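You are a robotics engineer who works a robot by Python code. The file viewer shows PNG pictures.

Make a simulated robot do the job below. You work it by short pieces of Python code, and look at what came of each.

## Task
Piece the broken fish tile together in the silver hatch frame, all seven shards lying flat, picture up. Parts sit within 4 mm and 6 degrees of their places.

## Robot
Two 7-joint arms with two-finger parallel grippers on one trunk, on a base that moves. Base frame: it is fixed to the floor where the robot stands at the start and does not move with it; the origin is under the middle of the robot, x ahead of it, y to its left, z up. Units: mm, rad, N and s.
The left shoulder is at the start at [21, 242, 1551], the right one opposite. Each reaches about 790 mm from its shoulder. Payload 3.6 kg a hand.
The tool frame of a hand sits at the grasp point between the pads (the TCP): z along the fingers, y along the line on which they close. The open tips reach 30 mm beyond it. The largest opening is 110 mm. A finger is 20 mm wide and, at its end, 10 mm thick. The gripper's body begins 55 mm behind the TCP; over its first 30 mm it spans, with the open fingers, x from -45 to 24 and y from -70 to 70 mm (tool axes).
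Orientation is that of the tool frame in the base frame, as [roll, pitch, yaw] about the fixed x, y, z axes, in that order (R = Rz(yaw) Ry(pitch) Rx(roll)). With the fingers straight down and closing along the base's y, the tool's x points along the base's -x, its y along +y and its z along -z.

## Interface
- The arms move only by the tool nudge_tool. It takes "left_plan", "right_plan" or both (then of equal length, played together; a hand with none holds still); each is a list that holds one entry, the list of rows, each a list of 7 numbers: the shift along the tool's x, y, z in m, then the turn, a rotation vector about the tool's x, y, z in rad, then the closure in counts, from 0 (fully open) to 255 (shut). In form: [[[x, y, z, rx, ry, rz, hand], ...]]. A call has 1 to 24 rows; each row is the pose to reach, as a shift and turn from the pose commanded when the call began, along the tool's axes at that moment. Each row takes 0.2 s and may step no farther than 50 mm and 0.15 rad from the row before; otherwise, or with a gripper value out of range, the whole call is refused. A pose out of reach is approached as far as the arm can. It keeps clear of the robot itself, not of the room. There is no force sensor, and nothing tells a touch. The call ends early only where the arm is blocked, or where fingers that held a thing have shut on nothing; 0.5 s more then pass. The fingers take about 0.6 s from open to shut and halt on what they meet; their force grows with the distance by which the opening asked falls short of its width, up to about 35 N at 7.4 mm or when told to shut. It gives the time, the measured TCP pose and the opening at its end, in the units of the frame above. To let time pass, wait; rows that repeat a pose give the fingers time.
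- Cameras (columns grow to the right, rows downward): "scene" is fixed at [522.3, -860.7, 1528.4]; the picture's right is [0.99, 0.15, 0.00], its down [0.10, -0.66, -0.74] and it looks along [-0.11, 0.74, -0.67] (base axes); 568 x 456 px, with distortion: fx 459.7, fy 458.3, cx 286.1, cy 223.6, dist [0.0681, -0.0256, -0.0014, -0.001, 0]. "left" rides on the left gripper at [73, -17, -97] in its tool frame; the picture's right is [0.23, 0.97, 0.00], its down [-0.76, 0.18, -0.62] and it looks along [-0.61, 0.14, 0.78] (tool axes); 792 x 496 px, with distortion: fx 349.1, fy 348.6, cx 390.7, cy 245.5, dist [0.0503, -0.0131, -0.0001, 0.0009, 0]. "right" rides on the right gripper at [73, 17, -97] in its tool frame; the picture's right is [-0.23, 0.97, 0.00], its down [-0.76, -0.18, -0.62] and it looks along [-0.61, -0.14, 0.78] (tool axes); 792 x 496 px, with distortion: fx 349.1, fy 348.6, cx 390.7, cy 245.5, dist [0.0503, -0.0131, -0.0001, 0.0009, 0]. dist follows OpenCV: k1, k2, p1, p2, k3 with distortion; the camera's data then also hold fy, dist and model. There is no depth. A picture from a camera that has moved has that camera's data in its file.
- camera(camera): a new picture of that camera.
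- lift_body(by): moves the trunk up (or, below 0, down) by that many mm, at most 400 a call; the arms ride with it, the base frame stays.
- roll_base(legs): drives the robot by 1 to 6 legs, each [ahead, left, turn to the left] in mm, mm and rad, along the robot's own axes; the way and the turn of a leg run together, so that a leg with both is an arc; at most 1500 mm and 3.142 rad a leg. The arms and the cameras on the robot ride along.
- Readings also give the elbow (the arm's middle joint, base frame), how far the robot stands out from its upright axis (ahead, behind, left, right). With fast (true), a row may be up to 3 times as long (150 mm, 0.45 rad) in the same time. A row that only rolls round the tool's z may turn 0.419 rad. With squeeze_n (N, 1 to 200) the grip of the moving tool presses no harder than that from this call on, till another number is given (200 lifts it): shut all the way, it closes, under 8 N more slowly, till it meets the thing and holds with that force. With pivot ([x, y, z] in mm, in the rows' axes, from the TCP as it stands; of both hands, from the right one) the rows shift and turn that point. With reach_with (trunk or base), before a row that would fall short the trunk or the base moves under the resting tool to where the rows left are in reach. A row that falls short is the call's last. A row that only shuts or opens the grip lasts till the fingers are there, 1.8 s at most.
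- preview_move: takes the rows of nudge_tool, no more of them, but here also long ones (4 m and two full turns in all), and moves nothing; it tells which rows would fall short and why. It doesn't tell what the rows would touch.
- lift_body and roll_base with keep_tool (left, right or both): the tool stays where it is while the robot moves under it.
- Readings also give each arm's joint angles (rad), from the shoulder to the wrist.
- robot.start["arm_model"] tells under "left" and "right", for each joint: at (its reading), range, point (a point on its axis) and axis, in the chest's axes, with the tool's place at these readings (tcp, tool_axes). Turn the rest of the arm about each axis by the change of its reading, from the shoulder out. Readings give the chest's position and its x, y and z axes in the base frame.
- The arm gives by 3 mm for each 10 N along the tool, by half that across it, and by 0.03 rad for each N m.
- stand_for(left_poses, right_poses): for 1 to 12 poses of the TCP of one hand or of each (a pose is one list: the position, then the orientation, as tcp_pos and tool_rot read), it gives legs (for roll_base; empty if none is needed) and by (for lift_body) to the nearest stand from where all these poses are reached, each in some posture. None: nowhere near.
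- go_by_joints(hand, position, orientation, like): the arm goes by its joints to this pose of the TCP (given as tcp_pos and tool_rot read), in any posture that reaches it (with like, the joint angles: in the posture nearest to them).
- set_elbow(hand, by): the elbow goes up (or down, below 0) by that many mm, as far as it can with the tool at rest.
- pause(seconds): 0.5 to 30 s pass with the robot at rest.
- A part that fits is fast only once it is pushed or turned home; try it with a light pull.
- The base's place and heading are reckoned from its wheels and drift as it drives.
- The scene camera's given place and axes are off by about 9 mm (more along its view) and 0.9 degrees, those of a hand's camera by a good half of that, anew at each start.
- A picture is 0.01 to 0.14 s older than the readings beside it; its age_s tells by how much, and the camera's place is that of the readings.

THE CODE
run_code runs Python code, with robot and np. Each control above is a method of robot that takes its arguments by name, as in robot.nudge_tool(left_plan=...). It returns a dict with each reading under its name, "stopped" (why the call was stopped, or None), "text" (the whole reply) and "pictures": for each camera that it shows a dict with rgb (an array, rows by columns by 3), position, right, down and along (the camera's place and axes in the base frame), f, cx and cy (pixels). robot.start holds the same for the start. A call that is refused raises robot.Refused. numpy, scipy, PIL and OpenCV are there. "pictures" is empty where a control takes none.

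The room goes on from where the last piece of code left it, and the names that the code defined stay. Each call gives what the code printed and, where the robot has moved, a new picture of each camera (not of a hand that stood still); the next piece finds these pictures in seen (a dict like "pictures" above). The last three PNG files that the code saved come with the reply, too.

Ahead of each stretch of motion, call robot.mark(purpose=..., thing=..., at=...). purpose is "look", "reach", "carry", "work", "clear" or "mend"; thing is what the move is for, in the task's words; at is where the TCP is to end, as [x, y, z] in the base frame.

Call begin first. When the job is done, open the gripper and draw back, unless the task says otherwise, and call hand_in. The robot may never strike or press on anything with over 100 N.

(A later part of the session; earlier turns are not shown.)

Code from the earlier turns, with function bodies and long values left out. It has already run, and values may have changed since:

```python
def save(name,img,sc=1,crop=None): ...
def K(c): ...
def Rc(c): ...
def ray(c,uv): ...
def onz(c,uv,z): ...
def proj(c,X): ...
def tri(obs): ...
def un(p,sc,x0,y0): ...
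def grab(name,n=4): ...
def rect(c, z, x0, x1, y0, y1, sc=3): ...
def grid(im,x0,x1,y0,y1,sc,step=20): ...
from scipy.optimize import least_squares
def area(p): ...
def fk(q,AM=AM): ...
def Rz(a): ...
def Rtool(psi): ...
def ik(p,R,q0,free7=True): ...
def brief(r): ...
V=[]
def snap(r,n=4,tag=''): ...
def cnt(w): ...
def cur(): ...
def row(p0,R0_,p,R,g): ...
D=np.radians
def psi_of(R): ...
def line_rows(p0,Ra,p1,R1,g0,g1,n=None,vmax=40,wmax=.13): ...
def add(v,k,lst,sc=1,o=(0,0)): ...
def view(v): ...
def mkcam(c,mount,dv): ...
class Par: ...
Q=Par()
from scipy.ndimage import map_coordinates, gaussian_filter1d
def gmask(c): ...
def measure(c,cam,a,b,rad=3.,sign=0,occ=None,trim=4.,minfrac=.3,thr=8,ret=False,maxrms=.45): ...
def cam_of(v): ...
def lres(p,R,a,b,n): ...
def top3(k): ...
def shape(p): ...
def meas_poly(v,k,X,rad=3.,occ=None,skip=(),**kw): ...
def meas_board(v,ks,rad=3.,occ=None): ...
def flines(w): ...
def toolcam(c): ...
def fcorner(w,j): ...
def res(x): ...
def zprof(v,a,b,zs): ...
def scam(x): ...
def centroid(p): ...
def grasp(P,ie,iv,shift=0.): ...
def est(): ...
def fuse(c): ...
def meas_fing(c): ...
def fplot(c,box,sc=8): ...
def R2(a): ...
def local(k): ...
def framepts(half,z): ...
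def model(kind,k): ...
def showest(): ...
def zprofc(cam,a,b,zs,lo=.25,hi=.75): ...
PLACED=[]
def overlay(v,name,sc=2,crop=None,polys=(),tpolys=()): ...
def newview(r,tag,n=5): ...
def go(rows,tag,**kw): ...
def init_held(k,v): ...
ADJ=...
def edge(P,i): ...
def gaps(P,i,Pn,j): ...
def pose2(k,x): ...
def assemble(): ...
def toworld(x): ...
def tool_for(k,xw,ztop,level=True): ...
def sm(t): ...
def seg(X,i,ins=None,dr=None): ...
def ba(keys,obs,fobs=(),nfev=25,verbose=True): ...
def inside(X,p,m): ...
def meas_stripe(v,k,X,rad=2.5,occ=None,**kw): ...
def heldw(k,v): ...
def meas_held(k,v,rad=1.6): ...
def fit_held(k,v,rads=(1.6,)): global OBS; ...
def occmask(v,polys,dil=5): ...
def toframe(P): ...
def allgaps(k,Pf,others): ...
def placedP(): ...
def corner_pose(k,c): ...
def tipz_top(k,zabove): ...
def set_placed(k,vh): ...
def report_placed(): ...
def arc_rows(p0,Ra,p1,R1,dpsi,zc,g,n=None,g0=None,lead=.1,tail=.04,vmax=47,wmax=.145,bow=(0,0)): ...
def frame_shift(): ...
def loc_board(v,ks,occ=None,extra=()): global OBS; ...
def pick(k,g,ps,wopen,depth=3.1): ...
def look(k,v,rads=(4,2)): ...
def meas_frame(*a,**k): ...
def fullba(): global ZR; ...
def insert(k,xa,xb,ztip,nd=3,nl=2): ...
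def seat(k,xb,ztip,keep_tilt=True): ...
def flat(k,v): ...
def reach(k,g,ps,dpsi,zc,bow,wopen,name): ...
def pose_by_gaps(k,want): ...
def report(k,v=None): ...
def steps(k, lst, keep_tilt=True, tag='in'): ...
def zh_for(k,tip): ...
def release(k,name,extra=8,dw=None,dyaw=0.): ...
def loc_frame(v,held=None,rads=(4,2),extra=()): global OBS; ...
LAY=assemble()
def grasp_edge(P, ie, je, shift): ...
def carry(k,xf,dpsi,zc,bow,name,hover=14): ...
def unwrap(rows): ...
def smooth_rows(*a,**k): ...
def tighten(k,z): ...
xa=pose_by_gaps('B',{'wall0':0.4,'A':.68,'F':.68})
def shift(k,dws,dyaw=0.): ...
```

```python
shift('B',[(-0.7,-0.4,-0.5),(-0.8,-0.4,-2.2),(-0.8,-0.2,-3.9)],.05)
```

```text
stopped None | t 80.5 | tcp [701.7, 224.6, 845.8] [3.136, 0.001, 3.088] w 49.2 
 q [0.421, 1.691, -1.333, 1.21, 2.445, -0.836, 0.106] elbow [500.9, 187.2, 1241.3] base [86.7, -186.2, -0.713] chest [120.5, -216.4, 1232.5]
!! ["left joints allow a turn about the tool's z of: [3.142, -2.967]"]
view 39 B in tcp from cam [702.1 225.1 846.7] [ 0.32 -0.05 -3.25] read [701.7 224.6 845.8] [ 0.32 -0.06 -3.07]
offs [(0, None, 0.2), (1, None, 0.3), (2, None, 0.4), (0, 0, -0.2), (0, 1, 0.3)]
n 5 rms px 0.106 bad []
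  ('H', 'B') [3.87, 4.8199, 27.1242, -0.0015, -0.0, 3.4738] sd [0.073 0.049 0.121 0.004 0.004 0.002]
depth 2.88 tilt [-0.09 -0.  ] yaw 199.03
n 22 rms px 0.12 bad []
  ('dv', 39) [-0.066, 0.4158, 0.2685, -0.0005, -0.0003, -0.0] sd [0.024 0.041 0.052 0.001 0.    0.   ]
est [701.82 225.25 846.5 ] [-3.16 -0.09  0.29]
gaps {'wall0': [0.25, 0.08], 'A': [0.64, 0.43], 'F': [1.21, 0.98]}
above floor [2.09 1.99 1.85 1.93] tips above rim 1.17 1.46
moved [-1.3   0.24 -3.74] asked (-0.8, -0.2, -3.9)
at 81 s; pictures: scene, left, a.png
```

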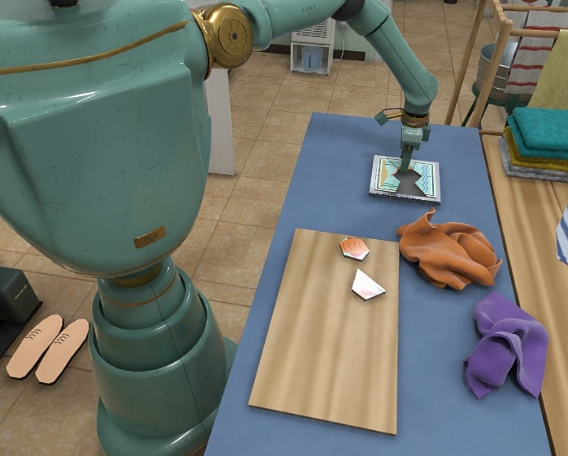

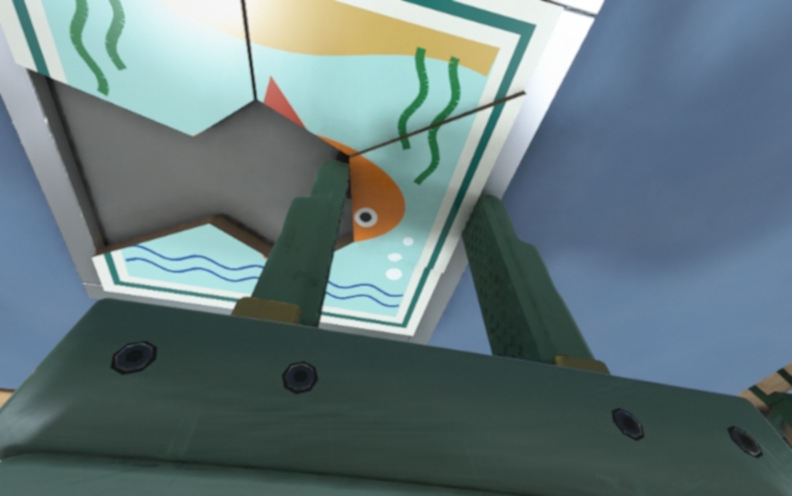

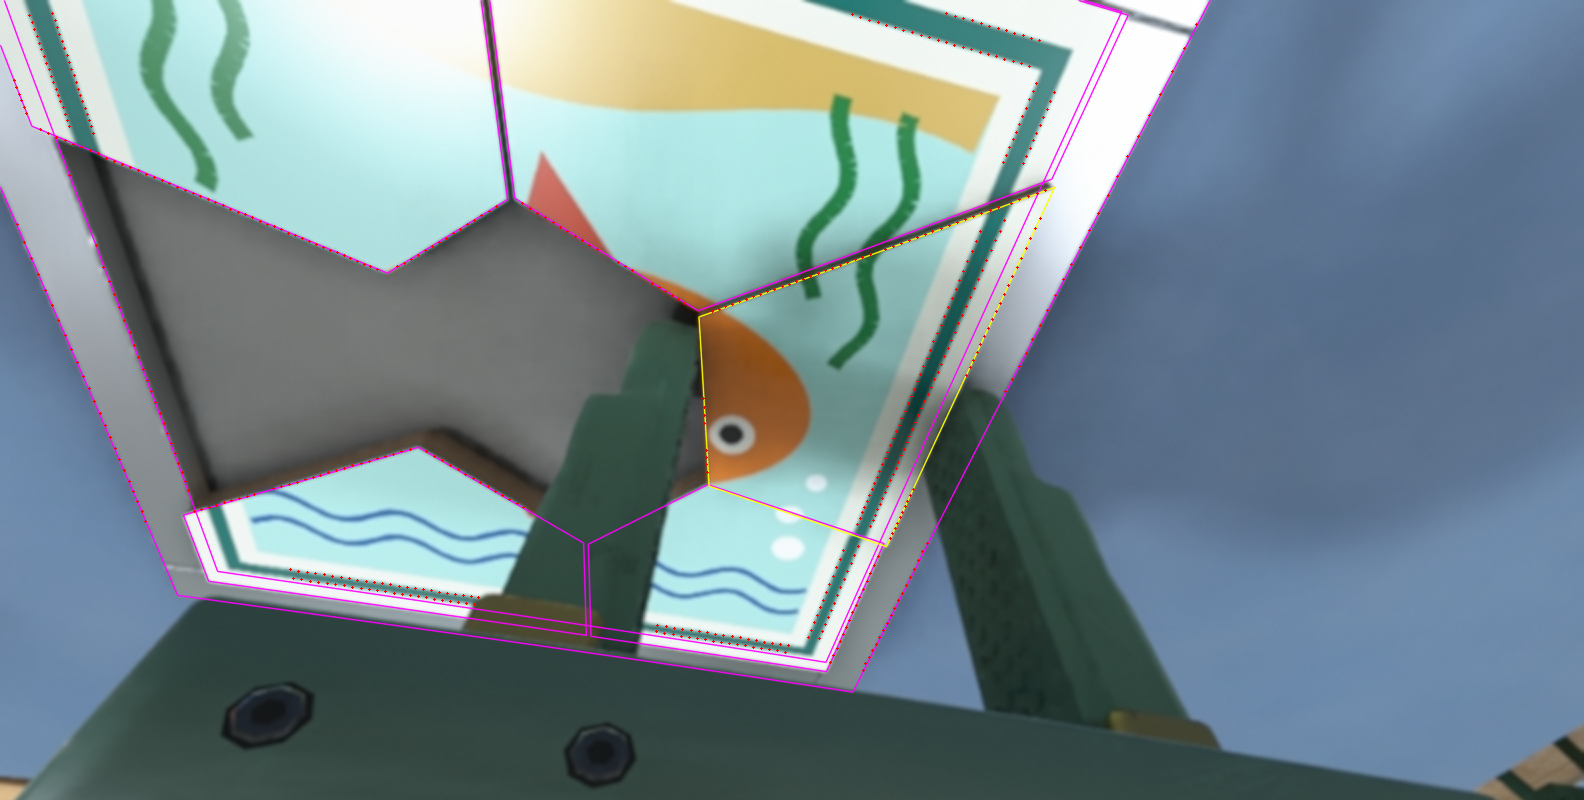

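```python
def set_placed(k,vh):
    X=heldw(k,vh); s=least_squares(lambda x:(pose2(k[0],x)-X[:,:2]).ravel(),toworld(LAY[k[0]])); Q.add(('L',k),s.x,[.4,.4,.01]); PLACED.append(k)
release('B','fish head shard',extra=7)
def cracks(v):
    cam=cam_of(v); im=view(v)['rgb'].astype(float).max(2); gm=gmask(view(v)); P={k[0]:model('placed',k) for k in PLACED}; out={}
    for a,i,b,j in ADJ:
        if a in P and b in P:
            a0,a1=edge(P[a],i); b1,b0=edge(P[b],j); m0=(a0+b0)/2;m1=(a1+b1)/2; e=(m1-m0)/np.linalg.norm(m1-m0); n=np.array([e[1],-e[0],0]); ss=np.arange(-3,3.01,.1); pr=[]
            for t in np.linspace(.12,.88,30):
                u=proj(cam,m0+(m1-m0)*t+ss[:,None]*n); iu=np.round(u).astype(int)
                if (iu<1).any() or (iu[:,0]>790).any() or (iu[:,1]>494).any() or gm[iu[:,1],iu[:,0]].any(): continue
                p=map_coordinates(im,[u[:,1],u[:,0]],order=1); pr.append(p/np.linspace(p[:5].mean(),p[-5:].mean(),len(p)))
            if len(pr)>5:
                d=1-np.median(pr,0); w=np.clip(d-d.max()*.3,0,None); out[a+b]=(round(float((w*ss).sum()/w.sum()),2),round(float(d.sum()*.1),2))
    print('crack centre off model / dark width',out)
cracks(len(V)-1)
```

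```text
stopped None | t 81.2 | tcp [701.9, 224.9, 846.0] [-3.138, 0.003, 3.086] w 56.2 
 q [0.424, 1.691, -1.339, 1.203, 2.468, -0.838, 0.087] elbow [500.9, 187.2, 1241.3] base [86.7, -186.2, -0.713] chest [120.3, -216.5, 1232.5]
!! ["left joints allow a turn about the tool's z of: [3.142, -2.967]"]
view 40 B released tcp from cam [702.5 225.1 846. ] [-0.16 -0.15 -3.1 ] read [701.9 224.9 846. ] [-0.21 -0.17 -3.19]
n 27 rms px 0.11 bad []
  ('dv', 40) [-0.4605, 0.5669, -0.295, -0.0002, 0.0002, -0.0005] sd [0.024 0.039 0.051 0.001 0.    0.   ]
  ('L', 'B') [698.1957, 230.3233, -2.8629] sd [0.239 0.034 0.001]
est [701.71 225.59 845.73] [-3.17 -0.14 -0.21]
A {'wall0': [0.18, 0.26], 'wall4': [0.26, 0.27], 'C': [1.15, 1.17], 'B': [0.37, 0.47]}
G {'wall0': [0.18, 0.26], 'wall4': [0.07, 0.1], 'F': [1.18, 1.07]}
F {'wall0': [0.13, 0.29], 'wall4': [0.15, 0.32], 'B': [1.07, 1.22], 'G': [1.07, 1.18]}
C {'wall0': [0.13, 0.16], 'wall4': [0.57, 0.63], 'A': [1.17, 1.15]}
B {'wall0': [0.28, 0.24], 'A': [0.47, 0.37], 'F': [1.22, 1.07]}
B free fit, corner heights off the tile plane [-0.47 -0.44  0.58  0.4 ] 4
crack centre off model / dark width {'AC': (-0.0, 0.82), 'AB': (-0.04, 0.2), 'BF': (-0.01, 0.79)}
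at 81 s; pictures: scene, left, a.png
```

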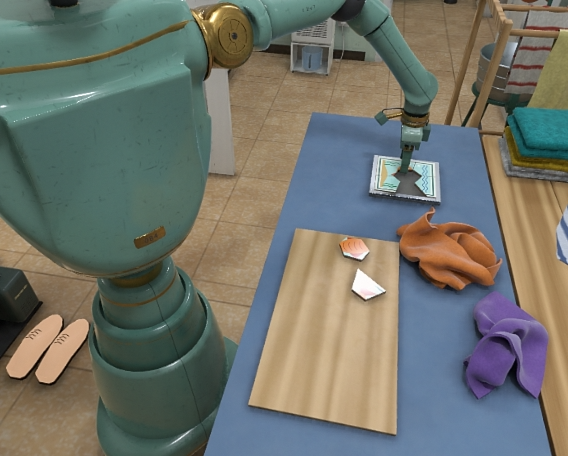

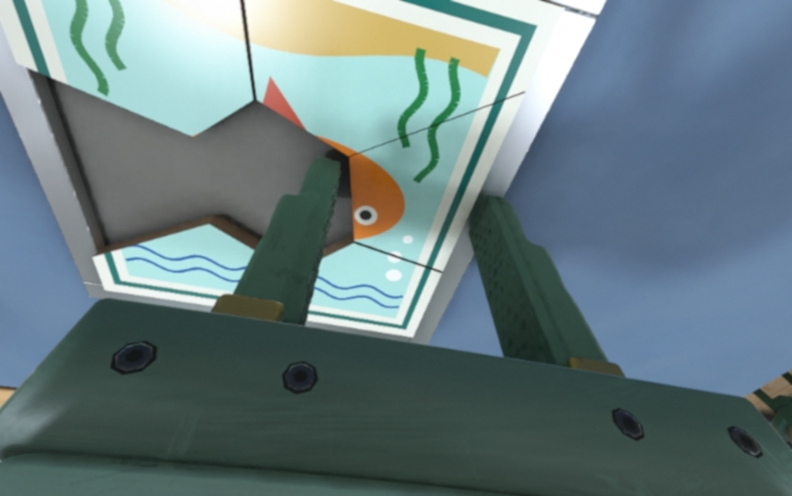

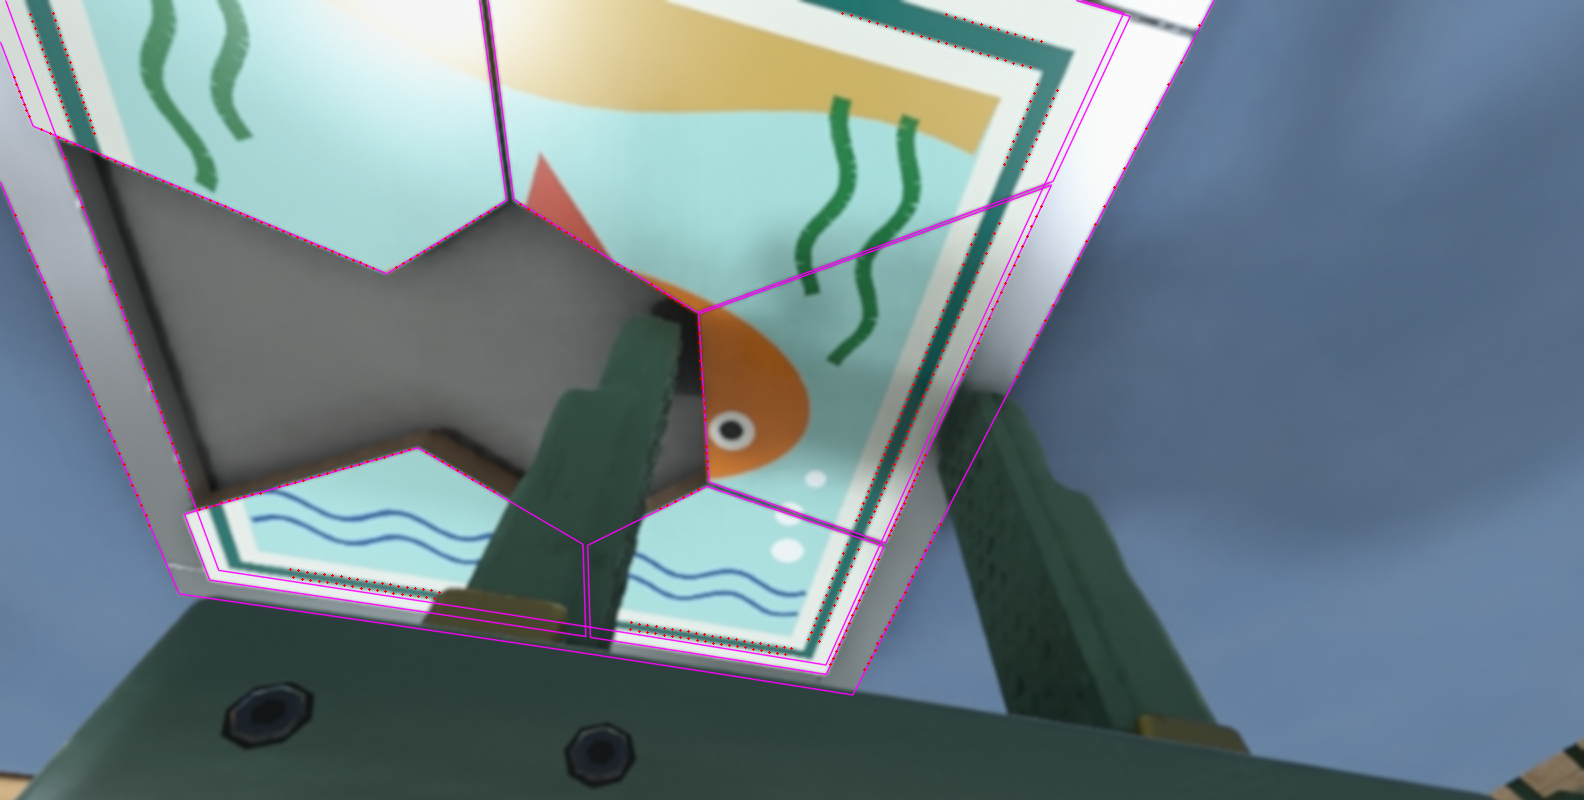

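```python
fullba()
g,ps,h,co=grasp_edge(Q.d[('P','E')],0,2,-14); ps-=np.pi; print(g,np.degrees(ps),h,co)
p0,Ra=est()
seq=[((620,0,935),-20),((*g,843),-41.7),((610,-100,940),-90),((660,40,940),-140),((710,122,846),-183.3),((710,122,846),-187)]
pv=robot.preview_move(left_plan=[unwrap([row(p0,Ra,np.array(p),Rtool(D(a)),cnt(56)) for p,a in seq])])['text']; print(pv)
if pv=='every row is in reach': reach('E',g,ps,-39,940,(-50,0),64,'fish tail shard')
```

```text
F [705.09  173.815  -0.057 814.136] [152.94 175.55] ZP [817.55] ZT [816.37] ZR 815.2
[ 611.477 -228.731] -41.67545541613252 49.83373821813897 1.7798229703946973
every row is in reach
15 every row is in reach
stopped None | t 85.0 | tcp [612.9, -229.4, 861.5] [3.134, -0.006, 2.42] w 64.4 
 q [0.506, 0.785, -0.557, 1.84, 1.625, -2.161, 1.33] elbow [513.1, 41.5, 1027.8] base [86.7, -186.2, -0.713] chest [120.3, -216.5, 1232.7]
!! ["left joints allow a turn about the tool's z of: [4.189, -1.571]"]
view 41 pre E tcp from cam [ 613.9 -229.7  862.8] [  0.36   0.51 -41.37] read [ 612.9 -229.4  861.5] [  0.44   0.34 -41.34]
n 53 rms px 0.067 bad []
  ('dv', 41) [-0.3222, -0.2898, 0.0661, 0.0002, 0.0002, -0.0014] sd [0.072 0.063 0.096 0.001 0.001 0.001]
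est [ 613.07 -229.82  862.2 ] [-41.44   0.07   0.59]
[77.7 58.8 36.3 49.3] [ 77.6  58.3 118.7 105.4]
at 85 s; pictures: scene, left, a.png
```

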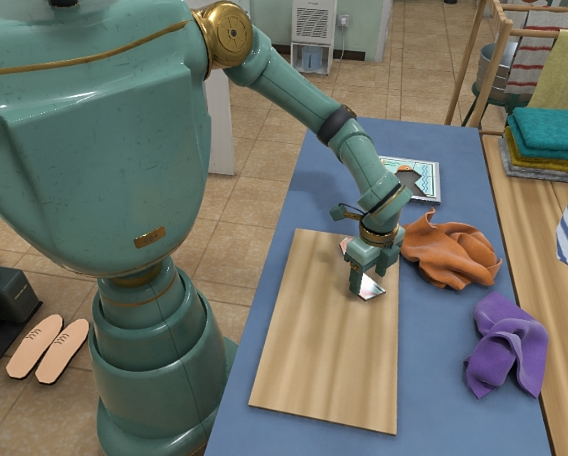

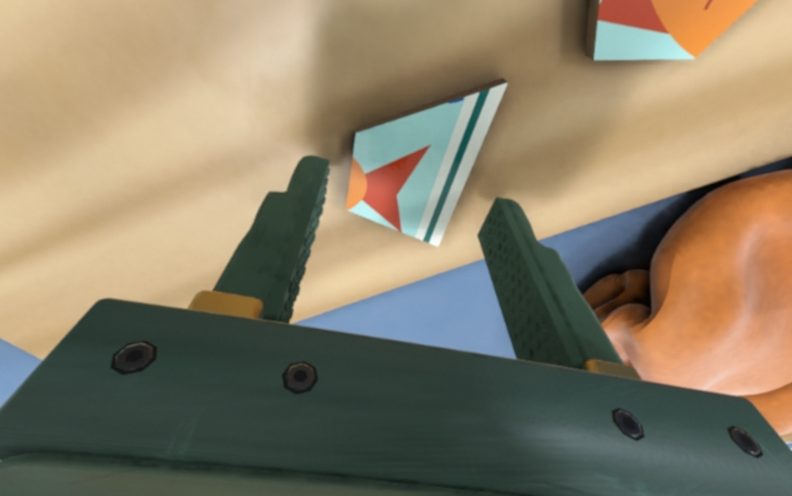

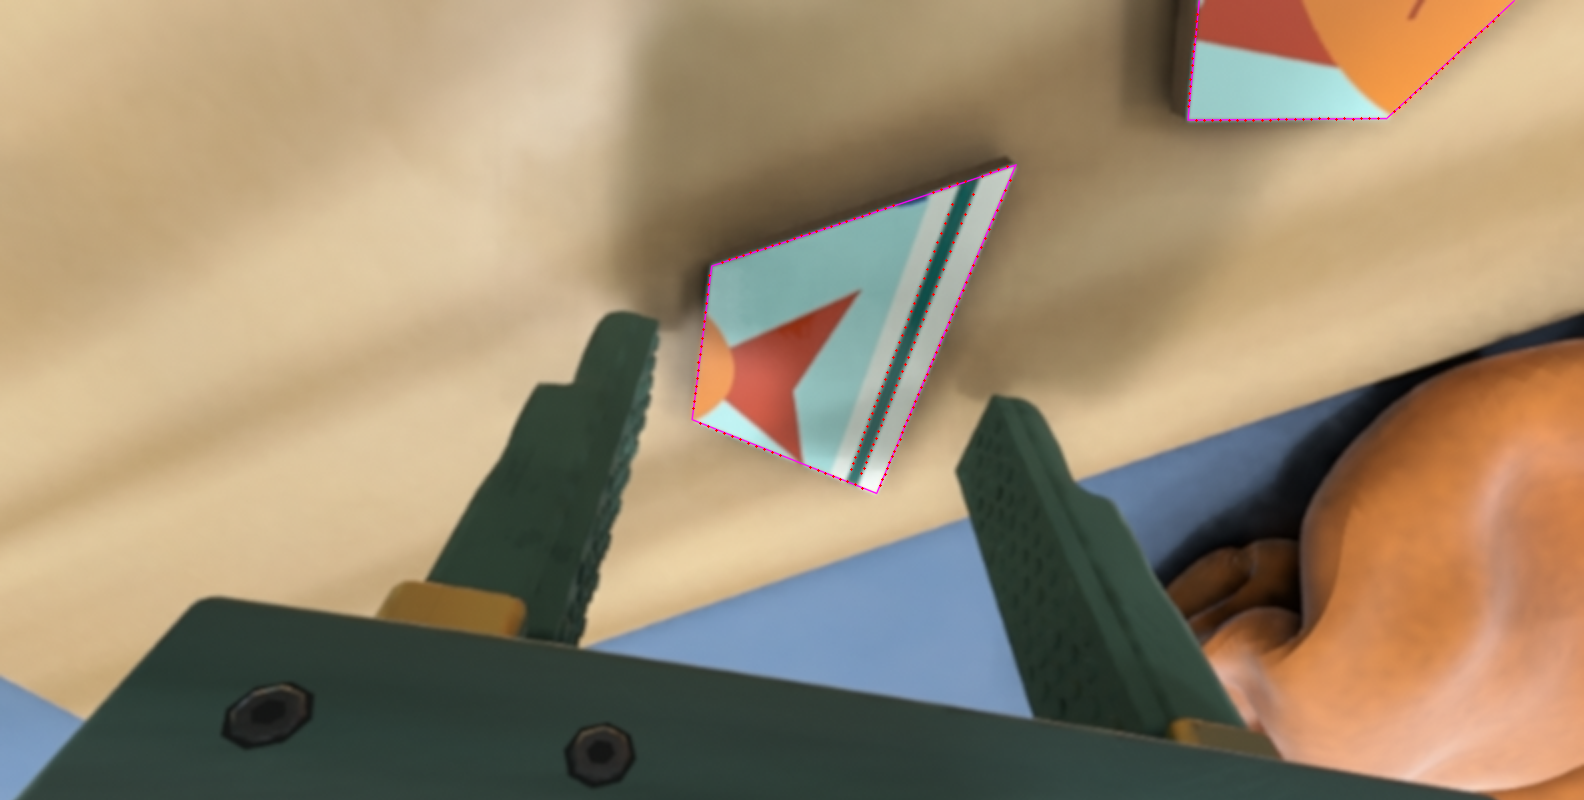

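```python
g,ps,h,co=grasp_edge(Q.d[('P','E')],0,2,-14); ps-=np.pi
pick('E',g,ps,60,depth=3.1)
```

```text
stopped None | t 86.0 | tcp [612.0, -228.3, 844.5] [-3.135, 0.005, 2.41] w 61.4 
 q [0.459, 0.77, -0.538, 1.819, 1.545, -2.084, 1.246] elbow [504.3, 41.7, 1017.7] base [86.7, -186.2, -0.713] chest [120.3, -216.5, 1232.7]
!! ["left joints allow a turn about the tool's z of: [4.189, -1.745]"]
view 42 at E tcp from cam [ 612.5 -227.7  844.1] [ -0.23  -0.33 -41.99] read [ 612.  -228.3  844.5] [ -0.38  -0.29 -41.92]
n 59 rms px 0.064 bad []
  ('dv', 42) [-0.1097, 0.1401, -0.1112, -0.0001, -0.0001, -0.0005] sd [0.052 0.044 0.076 0.001 0.001 0.001]
est [ 612.13 -227.84  844.16] [-41.98  -0.03  -0.44]
err [-0.64 -0.91 -0.89]
stopped None | t 87.1 | tcp [611.4, -228.6, 843.0] [-3.137, 0.005, 2.41] w 49.0 
 q [0.461, 0.766, -0.543, 1.815, 1.543, -2.084, 1.25] elbow [506.9, 43.2, 1018.2] base [86.7, -186.2, -0.713] chest [120.2, -216.7, 1232.7]
!! ["left joints allow a turn about the tool's z of: [4.189, -1.745]"]
view 43 grip E tcp from cam [ 611.3 -230.1  845.1] [ -0.16  -0.36 -41.97] read [ 611.4 -228.6  843. ] [ -0.26  -0.29 -41.92]
n 3 rms px 0.078 bad []
  ('dv', 43) [0.251, -0.312, -0.3507, -0.0003, -0.0, -0.0004] sd [0.177 0.114 0.298 0.001 0.001 0.001]
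est [ 611.61 -229.66  843.71] [-41.97  -0.1   -0.39]
offs [(0, None, -0.9), (1, None, 3.0), (3, None, -1.8), (0, 0, -1.4), (0, 1, -0.8)]
n 5 rms px 0.046 bad []
  ('H', 'E') [1.7854, 2.8463, 27.3962, 0.0027, 0.0064, 0.7251] sd [0.099 0.084 0.213 0.003 0.004 0.002]
depth 2.6 tilt [0.15 0.37] yaw 41.54
[[-32.1, 24.7, 27.6], [45.6, 24.9, 27.1], [14.9, -25.2, 27.4], [-21.4, -23.4, 27.6]]
at 87 s; pictures: scene, left, a.png
```

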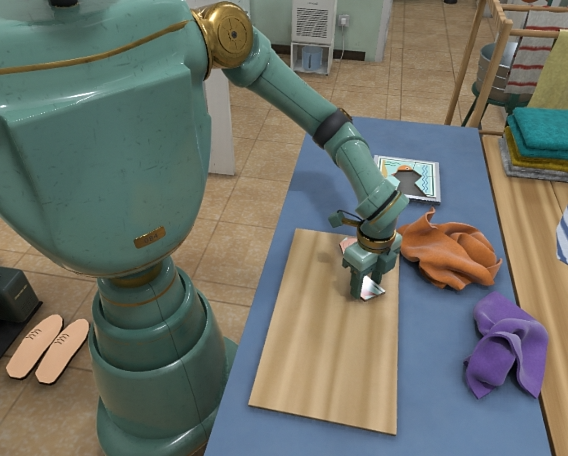

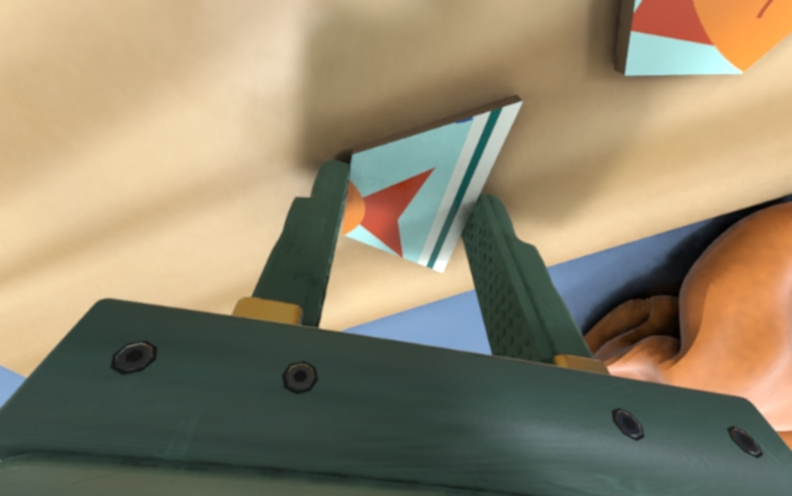

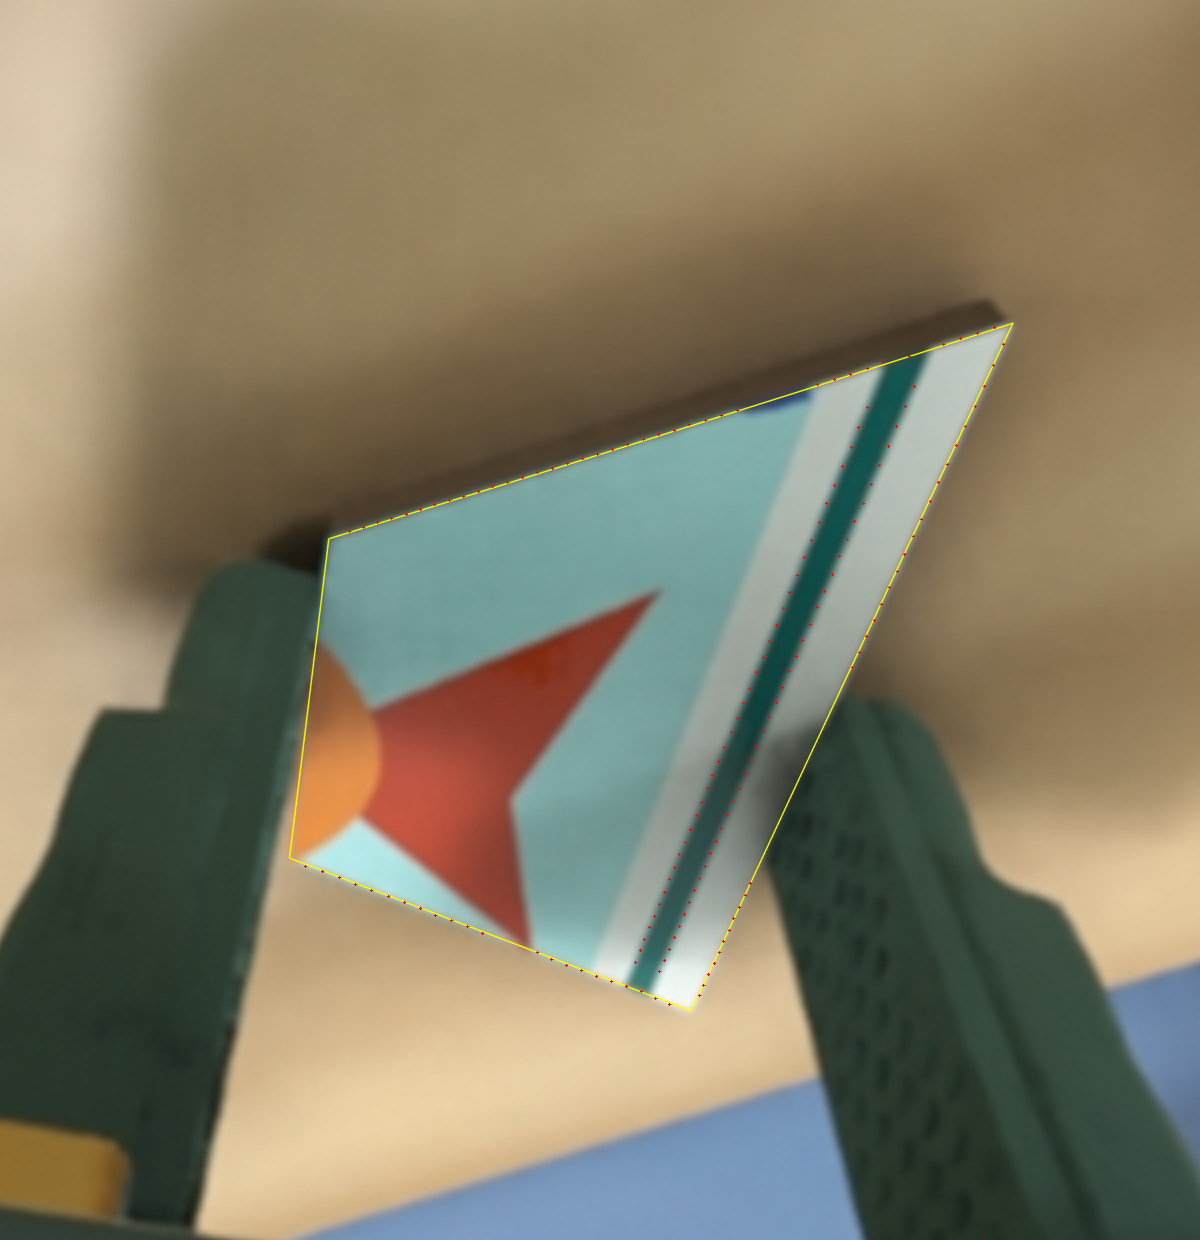

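```python
tighten('E',27.38); fullba(); tighten('E',Q.d[('H','E')][2])
xa=pose_by_gaps('E',{'wall0':-.3,'C':.8,'G':.8})
carry('E',xa,-141,945,(-45,0),'fish tail shard',hover=12.5)
```

```text
F [705.082 173.823  -0.057 814.154] [152.93 175.54] ZP [817.57] ZT [816.41] ZR 815.2
E {'wall0': [-0.31, -0.33], 'G': [0.81, 0.74], 'C': [0.73, 0.83]}
24 {'fast': True} every row is in reach [710.872 121.333 857.479] 176.88154679497185
stopped None | t 92.2 | tcp [707.8, 123.2, 856.4] [-3.141, 0.005, -0.05] w 49.3 
 q [-0.096, 0.742, 0.703, 1.471, 1.496, -2.22, -2.279] elbow [420.4, 138.1, 1009.8] base [86.7, -186.2, -0.713] chest [120.3, -216.5, 1232.8]
!! ["left joints allow a turn about the tool's z of: [0.698, -6.283]"]
view 44 E over frame tcp from cam [706.7 122.2 858.4] [ -0.04  -0.26 177.12] read [707.8 123.2 856.4] [ -0.03  -0.29 177.14]
offs [(0, None, 0.2), (1, None, 0.2), (0, 0, -0.3), (0, 1, 0.2)]
n 5 rms px 0.031 bad []
  ('H', 'E') [1.7553, 2.7898, 27.4158, 0.0038, 0.0066, 0.7247] sd [0.069 0.057 0.131 0.003 0.003 0.002]
depth 2.58 tilt [0.22 0.38] yaw 41.52
offs [(0, None, 0.3), (1, None, 0.3), (3, None, 0.3), (0, 0, -0.2), (0, 1, 0.3)]
n 5 rms px 0.031 bad []
  ('H', 'E') [1.7554, 2.7898, 27.4157, 0.0038, 0.0066, 0.7247] sd [0.069 0.057 0.131 0.003 0.003 0.002]
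depth 2.58 tilt [0.22 0.38] yaw 41.52
n 29 rms px 0.114 bad []
  ('dv', 44) [0.0356, -0.2492, 0.7666, -0.0001, 0.0016, -0.0016] sd [0.032 0.042 0.05  0.001 0.    0.   ]
est [707.28 122.45 858.18] [177.03   0.36   0.05]
gaps {'wall0': [0.49, 0.65], 'G': [3.37, 3.45], 'C': [-3.09, -2.87]}
above floor [13.24 13.26 13.09 13.09] tips above rim 12.92 12.9
at 92 s; pictures: scene, left, a.png
```

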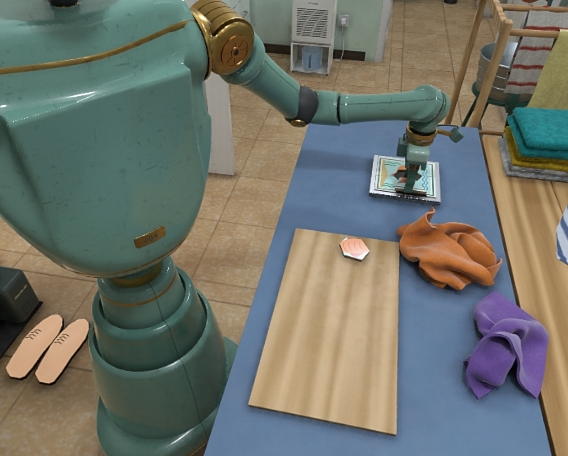

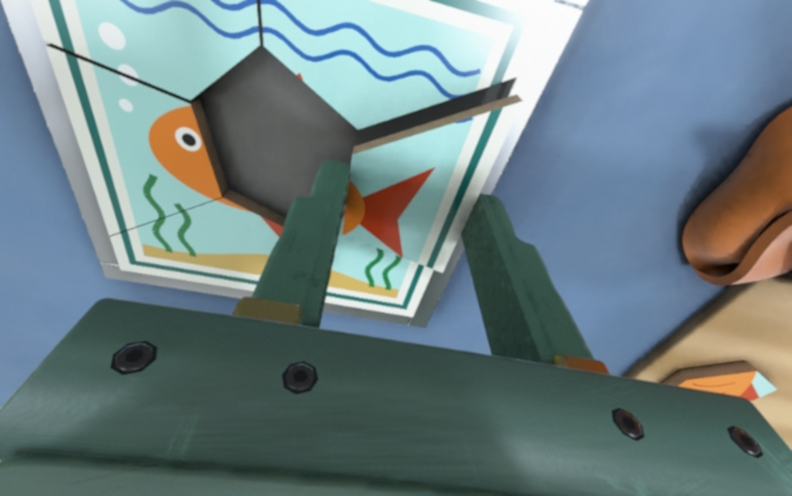

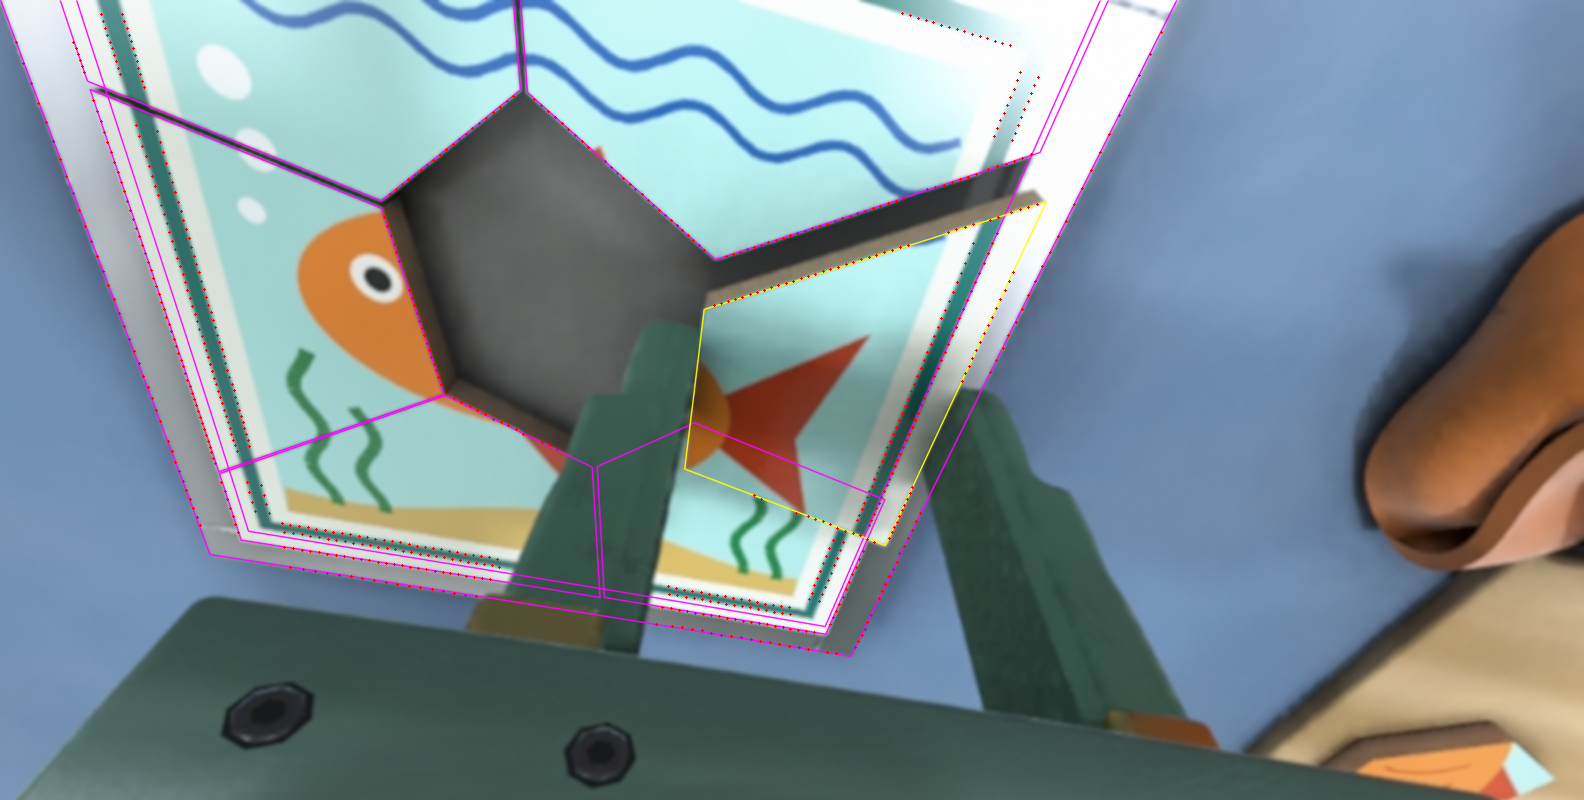

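```python
fullba(); report_placed(); cracks(len(V)-1)
xa=pose_by_gaps('E',{'wall0':-.6,'C':.9,'G':.9})
steps('E',[(xa,10.8),(xa,8.6)])
```

```text
F [705.077 173.837  -0.057 814.13 ] [152.93 175.54] ZP [817.55] ZT [816.42] ZR 815.18
A {'wall0': [0.18, 0.29], 'wall4': [0.27, 0.27], 'C': [1.18, 1.19], 'B': [0.35, 0.47]}
G {'wall0': [0.19, 0.26], 'wall4': [0.08, 0.1], 'F': [1.14, 1.07]}
F {'wall0': [0.19, 0.31], 'wall4': [0.16, 0.28], 'B': [1.16, 1.31], 'G': [1.07, 1.14]}
C {'wall0': [0.12, 0.16], 'wall4': [0.58, 0.65], 'A': [1.19, 1.18]}
B {'wall0': [0.29, 0.23], 'A': [0.47, 0.35], 'F': [1.31, 1.17]}
crack centre off model / dark width {'AB': (-0.01, 0.19), 'BF': (0.01, 0.9), 'FG': (-0.02, 0.78)}
E {'wall0': [-0.6, -0.61], 'G': [0.93, 0.85], 'C': [0.84, 0.94]}
aim [710.93 121.1  853.57] [ 3.65 -1.36 -4.57] -0.13
stopped None | t 93.0 | tcp [711.3, 121.0, 853.5] [-3.139, 0.003, -0.049] w 49.3 
 q [-0.075, 0.742, 0.686, 1.445, 1.468, -2.196, -2.299] elbow [422.9, 136.9, 1011.1] base [86.7, -186.2, -0.713] chest [120.4, -216.5, 1232.8]
!! ["left joints allow a turn about the tool's z of: [0.698, -6.283]"]
view 45 E in tcp from cam [712.8 120.3 852.8] [ -0.06  -0.18 177.16] read [711.3 121.  853.5] [ -0.15  -0.17 177.19]
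offs [(0, None, 0.2), (1, None, 0.3), (3, None, 0.1), (0, 0, -0.3), (0, 1, 0.2)]
n 5 rms px 0.073 bad []
  ('H', 'E') [1.7528, 2.7884, 27.4321, 0.0053, 0.0064, 0.7242] sd [0.071 0.058 0.131 0.003 0.003 0.002]
depth 2.57 tilt [0.31 0.36] yaw 41.49
n 29 rms px 0.1 bad []
  ('dv', 45) [-0.2073, -0.5533, -0.1684, 0.0007, 0.0003, -0.0004] sd [0.024 0.039 0.05  0.001 0.    0.   ]
est [711.87 120.08 852.99] [177.15   0.19   0.16]
gaps {'wall0': [-1.62, -1.34], 'G': [0.32, 0.47], 'C': [2.0, 2.3]}
above floor [7.96 8.18 7.95 7.85] tips above rim 7.84 7.69
at 93 s; pictures: scene, left, a.png
```

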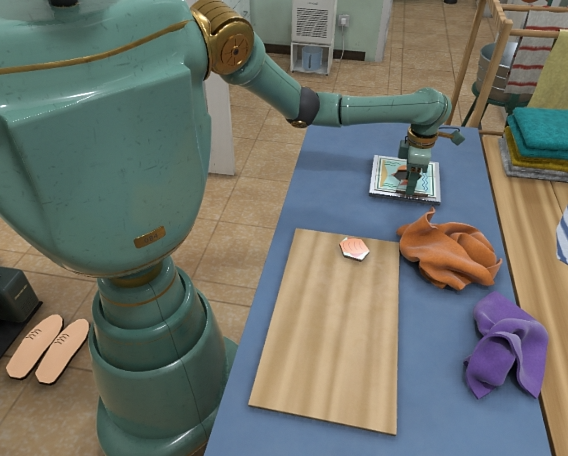

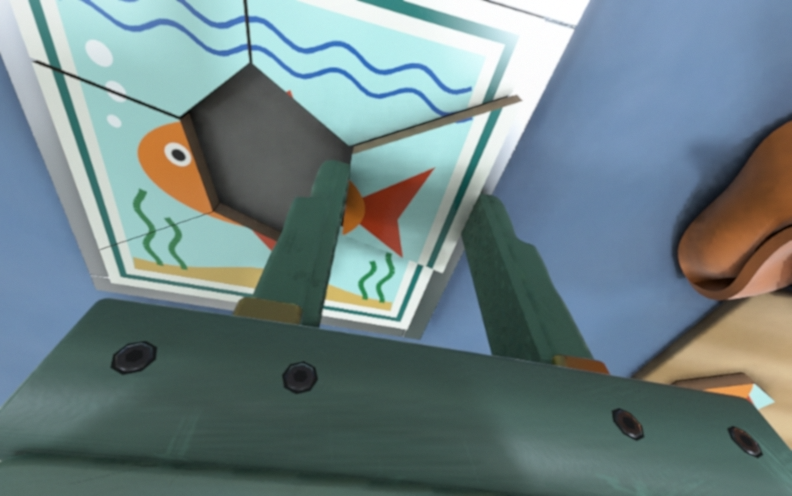

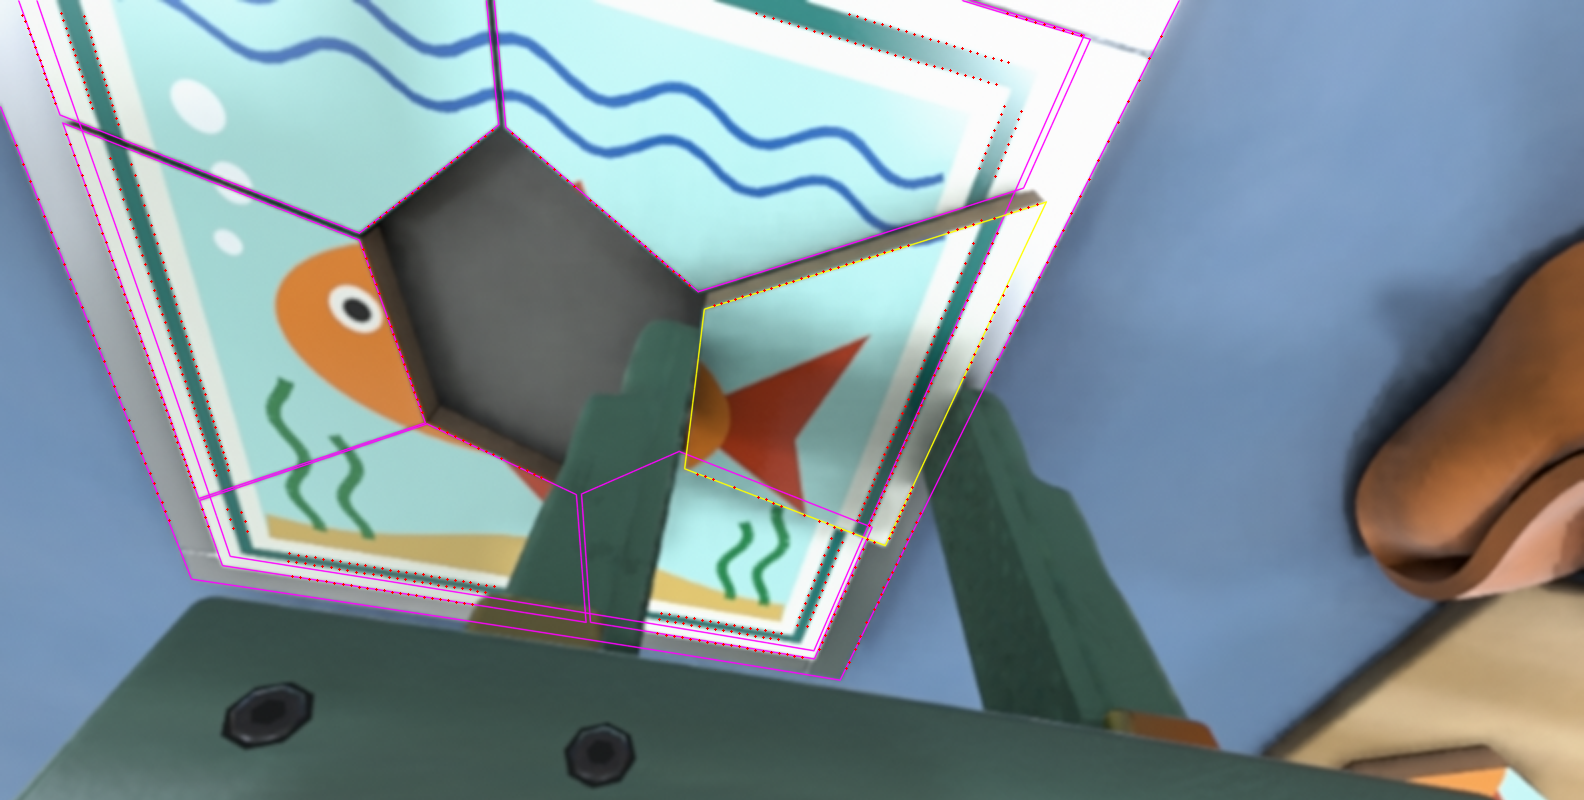

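```python
shift('E',[(-0.9,0.2,-0.5),(-0.9,0.7,-1.6),(-0.9,1.5,-1.7)],-.22)
```

```text
stopped None | t 93.7 | tcp [710.2, 122.5, 851.6] [-3.14, 0.004, -0.057] w 49.3 
 q [-0.08, 0.74, 0.689, 1.445, 1.466, -2.189, -2.314] elbow [423.5, 137.2, 1008.5] base [86.7, -186.2, -0.713] chest [120.3, -216.4, 1232.8]
!! ["left joints allow a turn about the tool's z of: [0.698, -6.283]"]
view 46 E in tcp from cam [712.8 121.9 852.6] [ -0.17  -0.25 176.76] read [710.2 122.5 851.6] [ -0.09  -0.23 176.73]
offs [(0, None, 0.3), (1, None, 0.3), (3, None, -0.0), (0, 0, -0.3), (0, 1, 0.3)]
n 5 rms px 0.062 bad []
  ('H', 'E') [1.7748, 2.8028, 27.4632, 0.0045, 0.0073, 0.7249] sd [0.072 0.059 0.134 0.003 0.003 0.002]
depth 2.54 tilt [0.26 0.42] yaw 41.53
n 28 rms px 0.099 bad []
  ('dv', 46) [-0.5342, -0.8474, -0.0683, 0.0001, -0.0014, -0.001] sd [0.023 0.039 0.05  0.001 0.    0.   ]
est [710.94 121.33 852.02] [176.69   0.15   0.15]
gaps {'wall0': [-0.21, -0.5], 'G': [0.85, 0.56], 'C': [0.95, 0.88]}
above floor [6.88 7.24 6.99 6.83] tips above rim 6.87 6.73
moved [-0.92  1.25 -0.97] asked (-0.9, 1.5, -1.7)
at 94 s; pictures: scene, a.png
```

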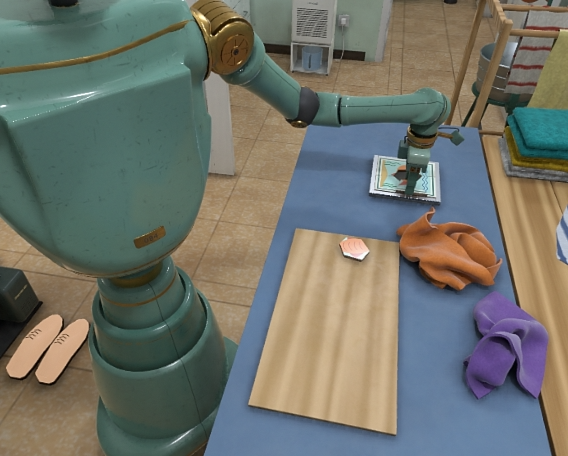

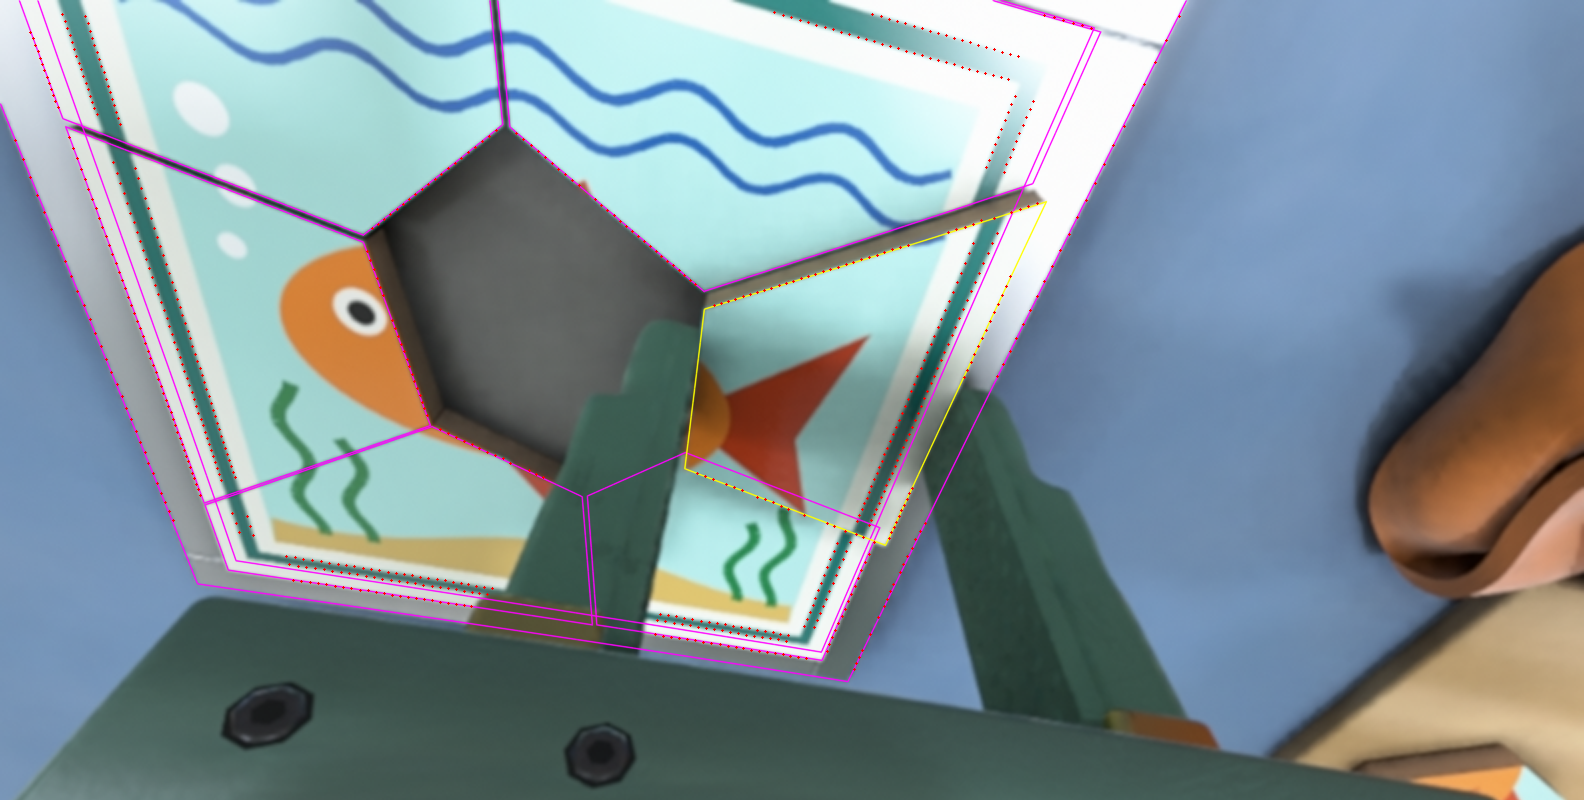

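```python
shift('E',[(-0.2,0.6,-0.9),(-0.25,1.15,-1.5)],.1)
```

```text
stopped None | t 94.3 | tcp [711.4, 123.3, 852.4] [-3.14, 0.004, -0.057] w 49.3 
 q [-0.082, 0.74, 0.691, 1.44, 1.463, -2.185, -2.321] elbow [425.9, 137.0, 1010.1] base [86.7, -186.2, -0.713] chest [120.3, -216.4, 1232.8]
!! ["left joints allow a turn about the tool's z of: [0.698, -6.283]"]
view 47 E in tcp from cam [711.4 123.5 850.7] [ -0.05  -0.19 176.74] read [711.4 123.3 852.4] [ -0.09  -0.23 176.73]
offs [(0, None, 0.2), (1, None, 0.2), (3, None, 0.2), (0, 0, -0.3), (0, 1, 0.2)]
n 5 rms px 0.056 bad []
  ('H', 'E') [1.7531, 2.7965, 27.462, 0.0046, 0.007, 0.7247] sd [0.072 0.059 0.133 0.003 0.003 0.002]
depth 2.54 tilt [0.27 0.4 ] yaw 41.52
n 28 rms px 0.108 bad []
  ('dv', 47) [-0.4012, -0.6427, -0.3119, 0.0009, -0.0012, -0.0011] sd [0.023 0.039 0.049 0.001 0.    0.   ]
est [711.02 122.75 851.25] [176.68   0.14   0.13]
gaps {'wall0': [1.23, 0.91], 'G': [0.14, -0.17], 'C': [0.63, 0.54]}
above floor [6.14 6.48 6.22 6.06] tips above rim 6.1 5.98
moved [ 0.07  1.42 -0.76] asked (-0.25, 1.15, -1.5)
at 94 s; pictures: scene, a.png
```

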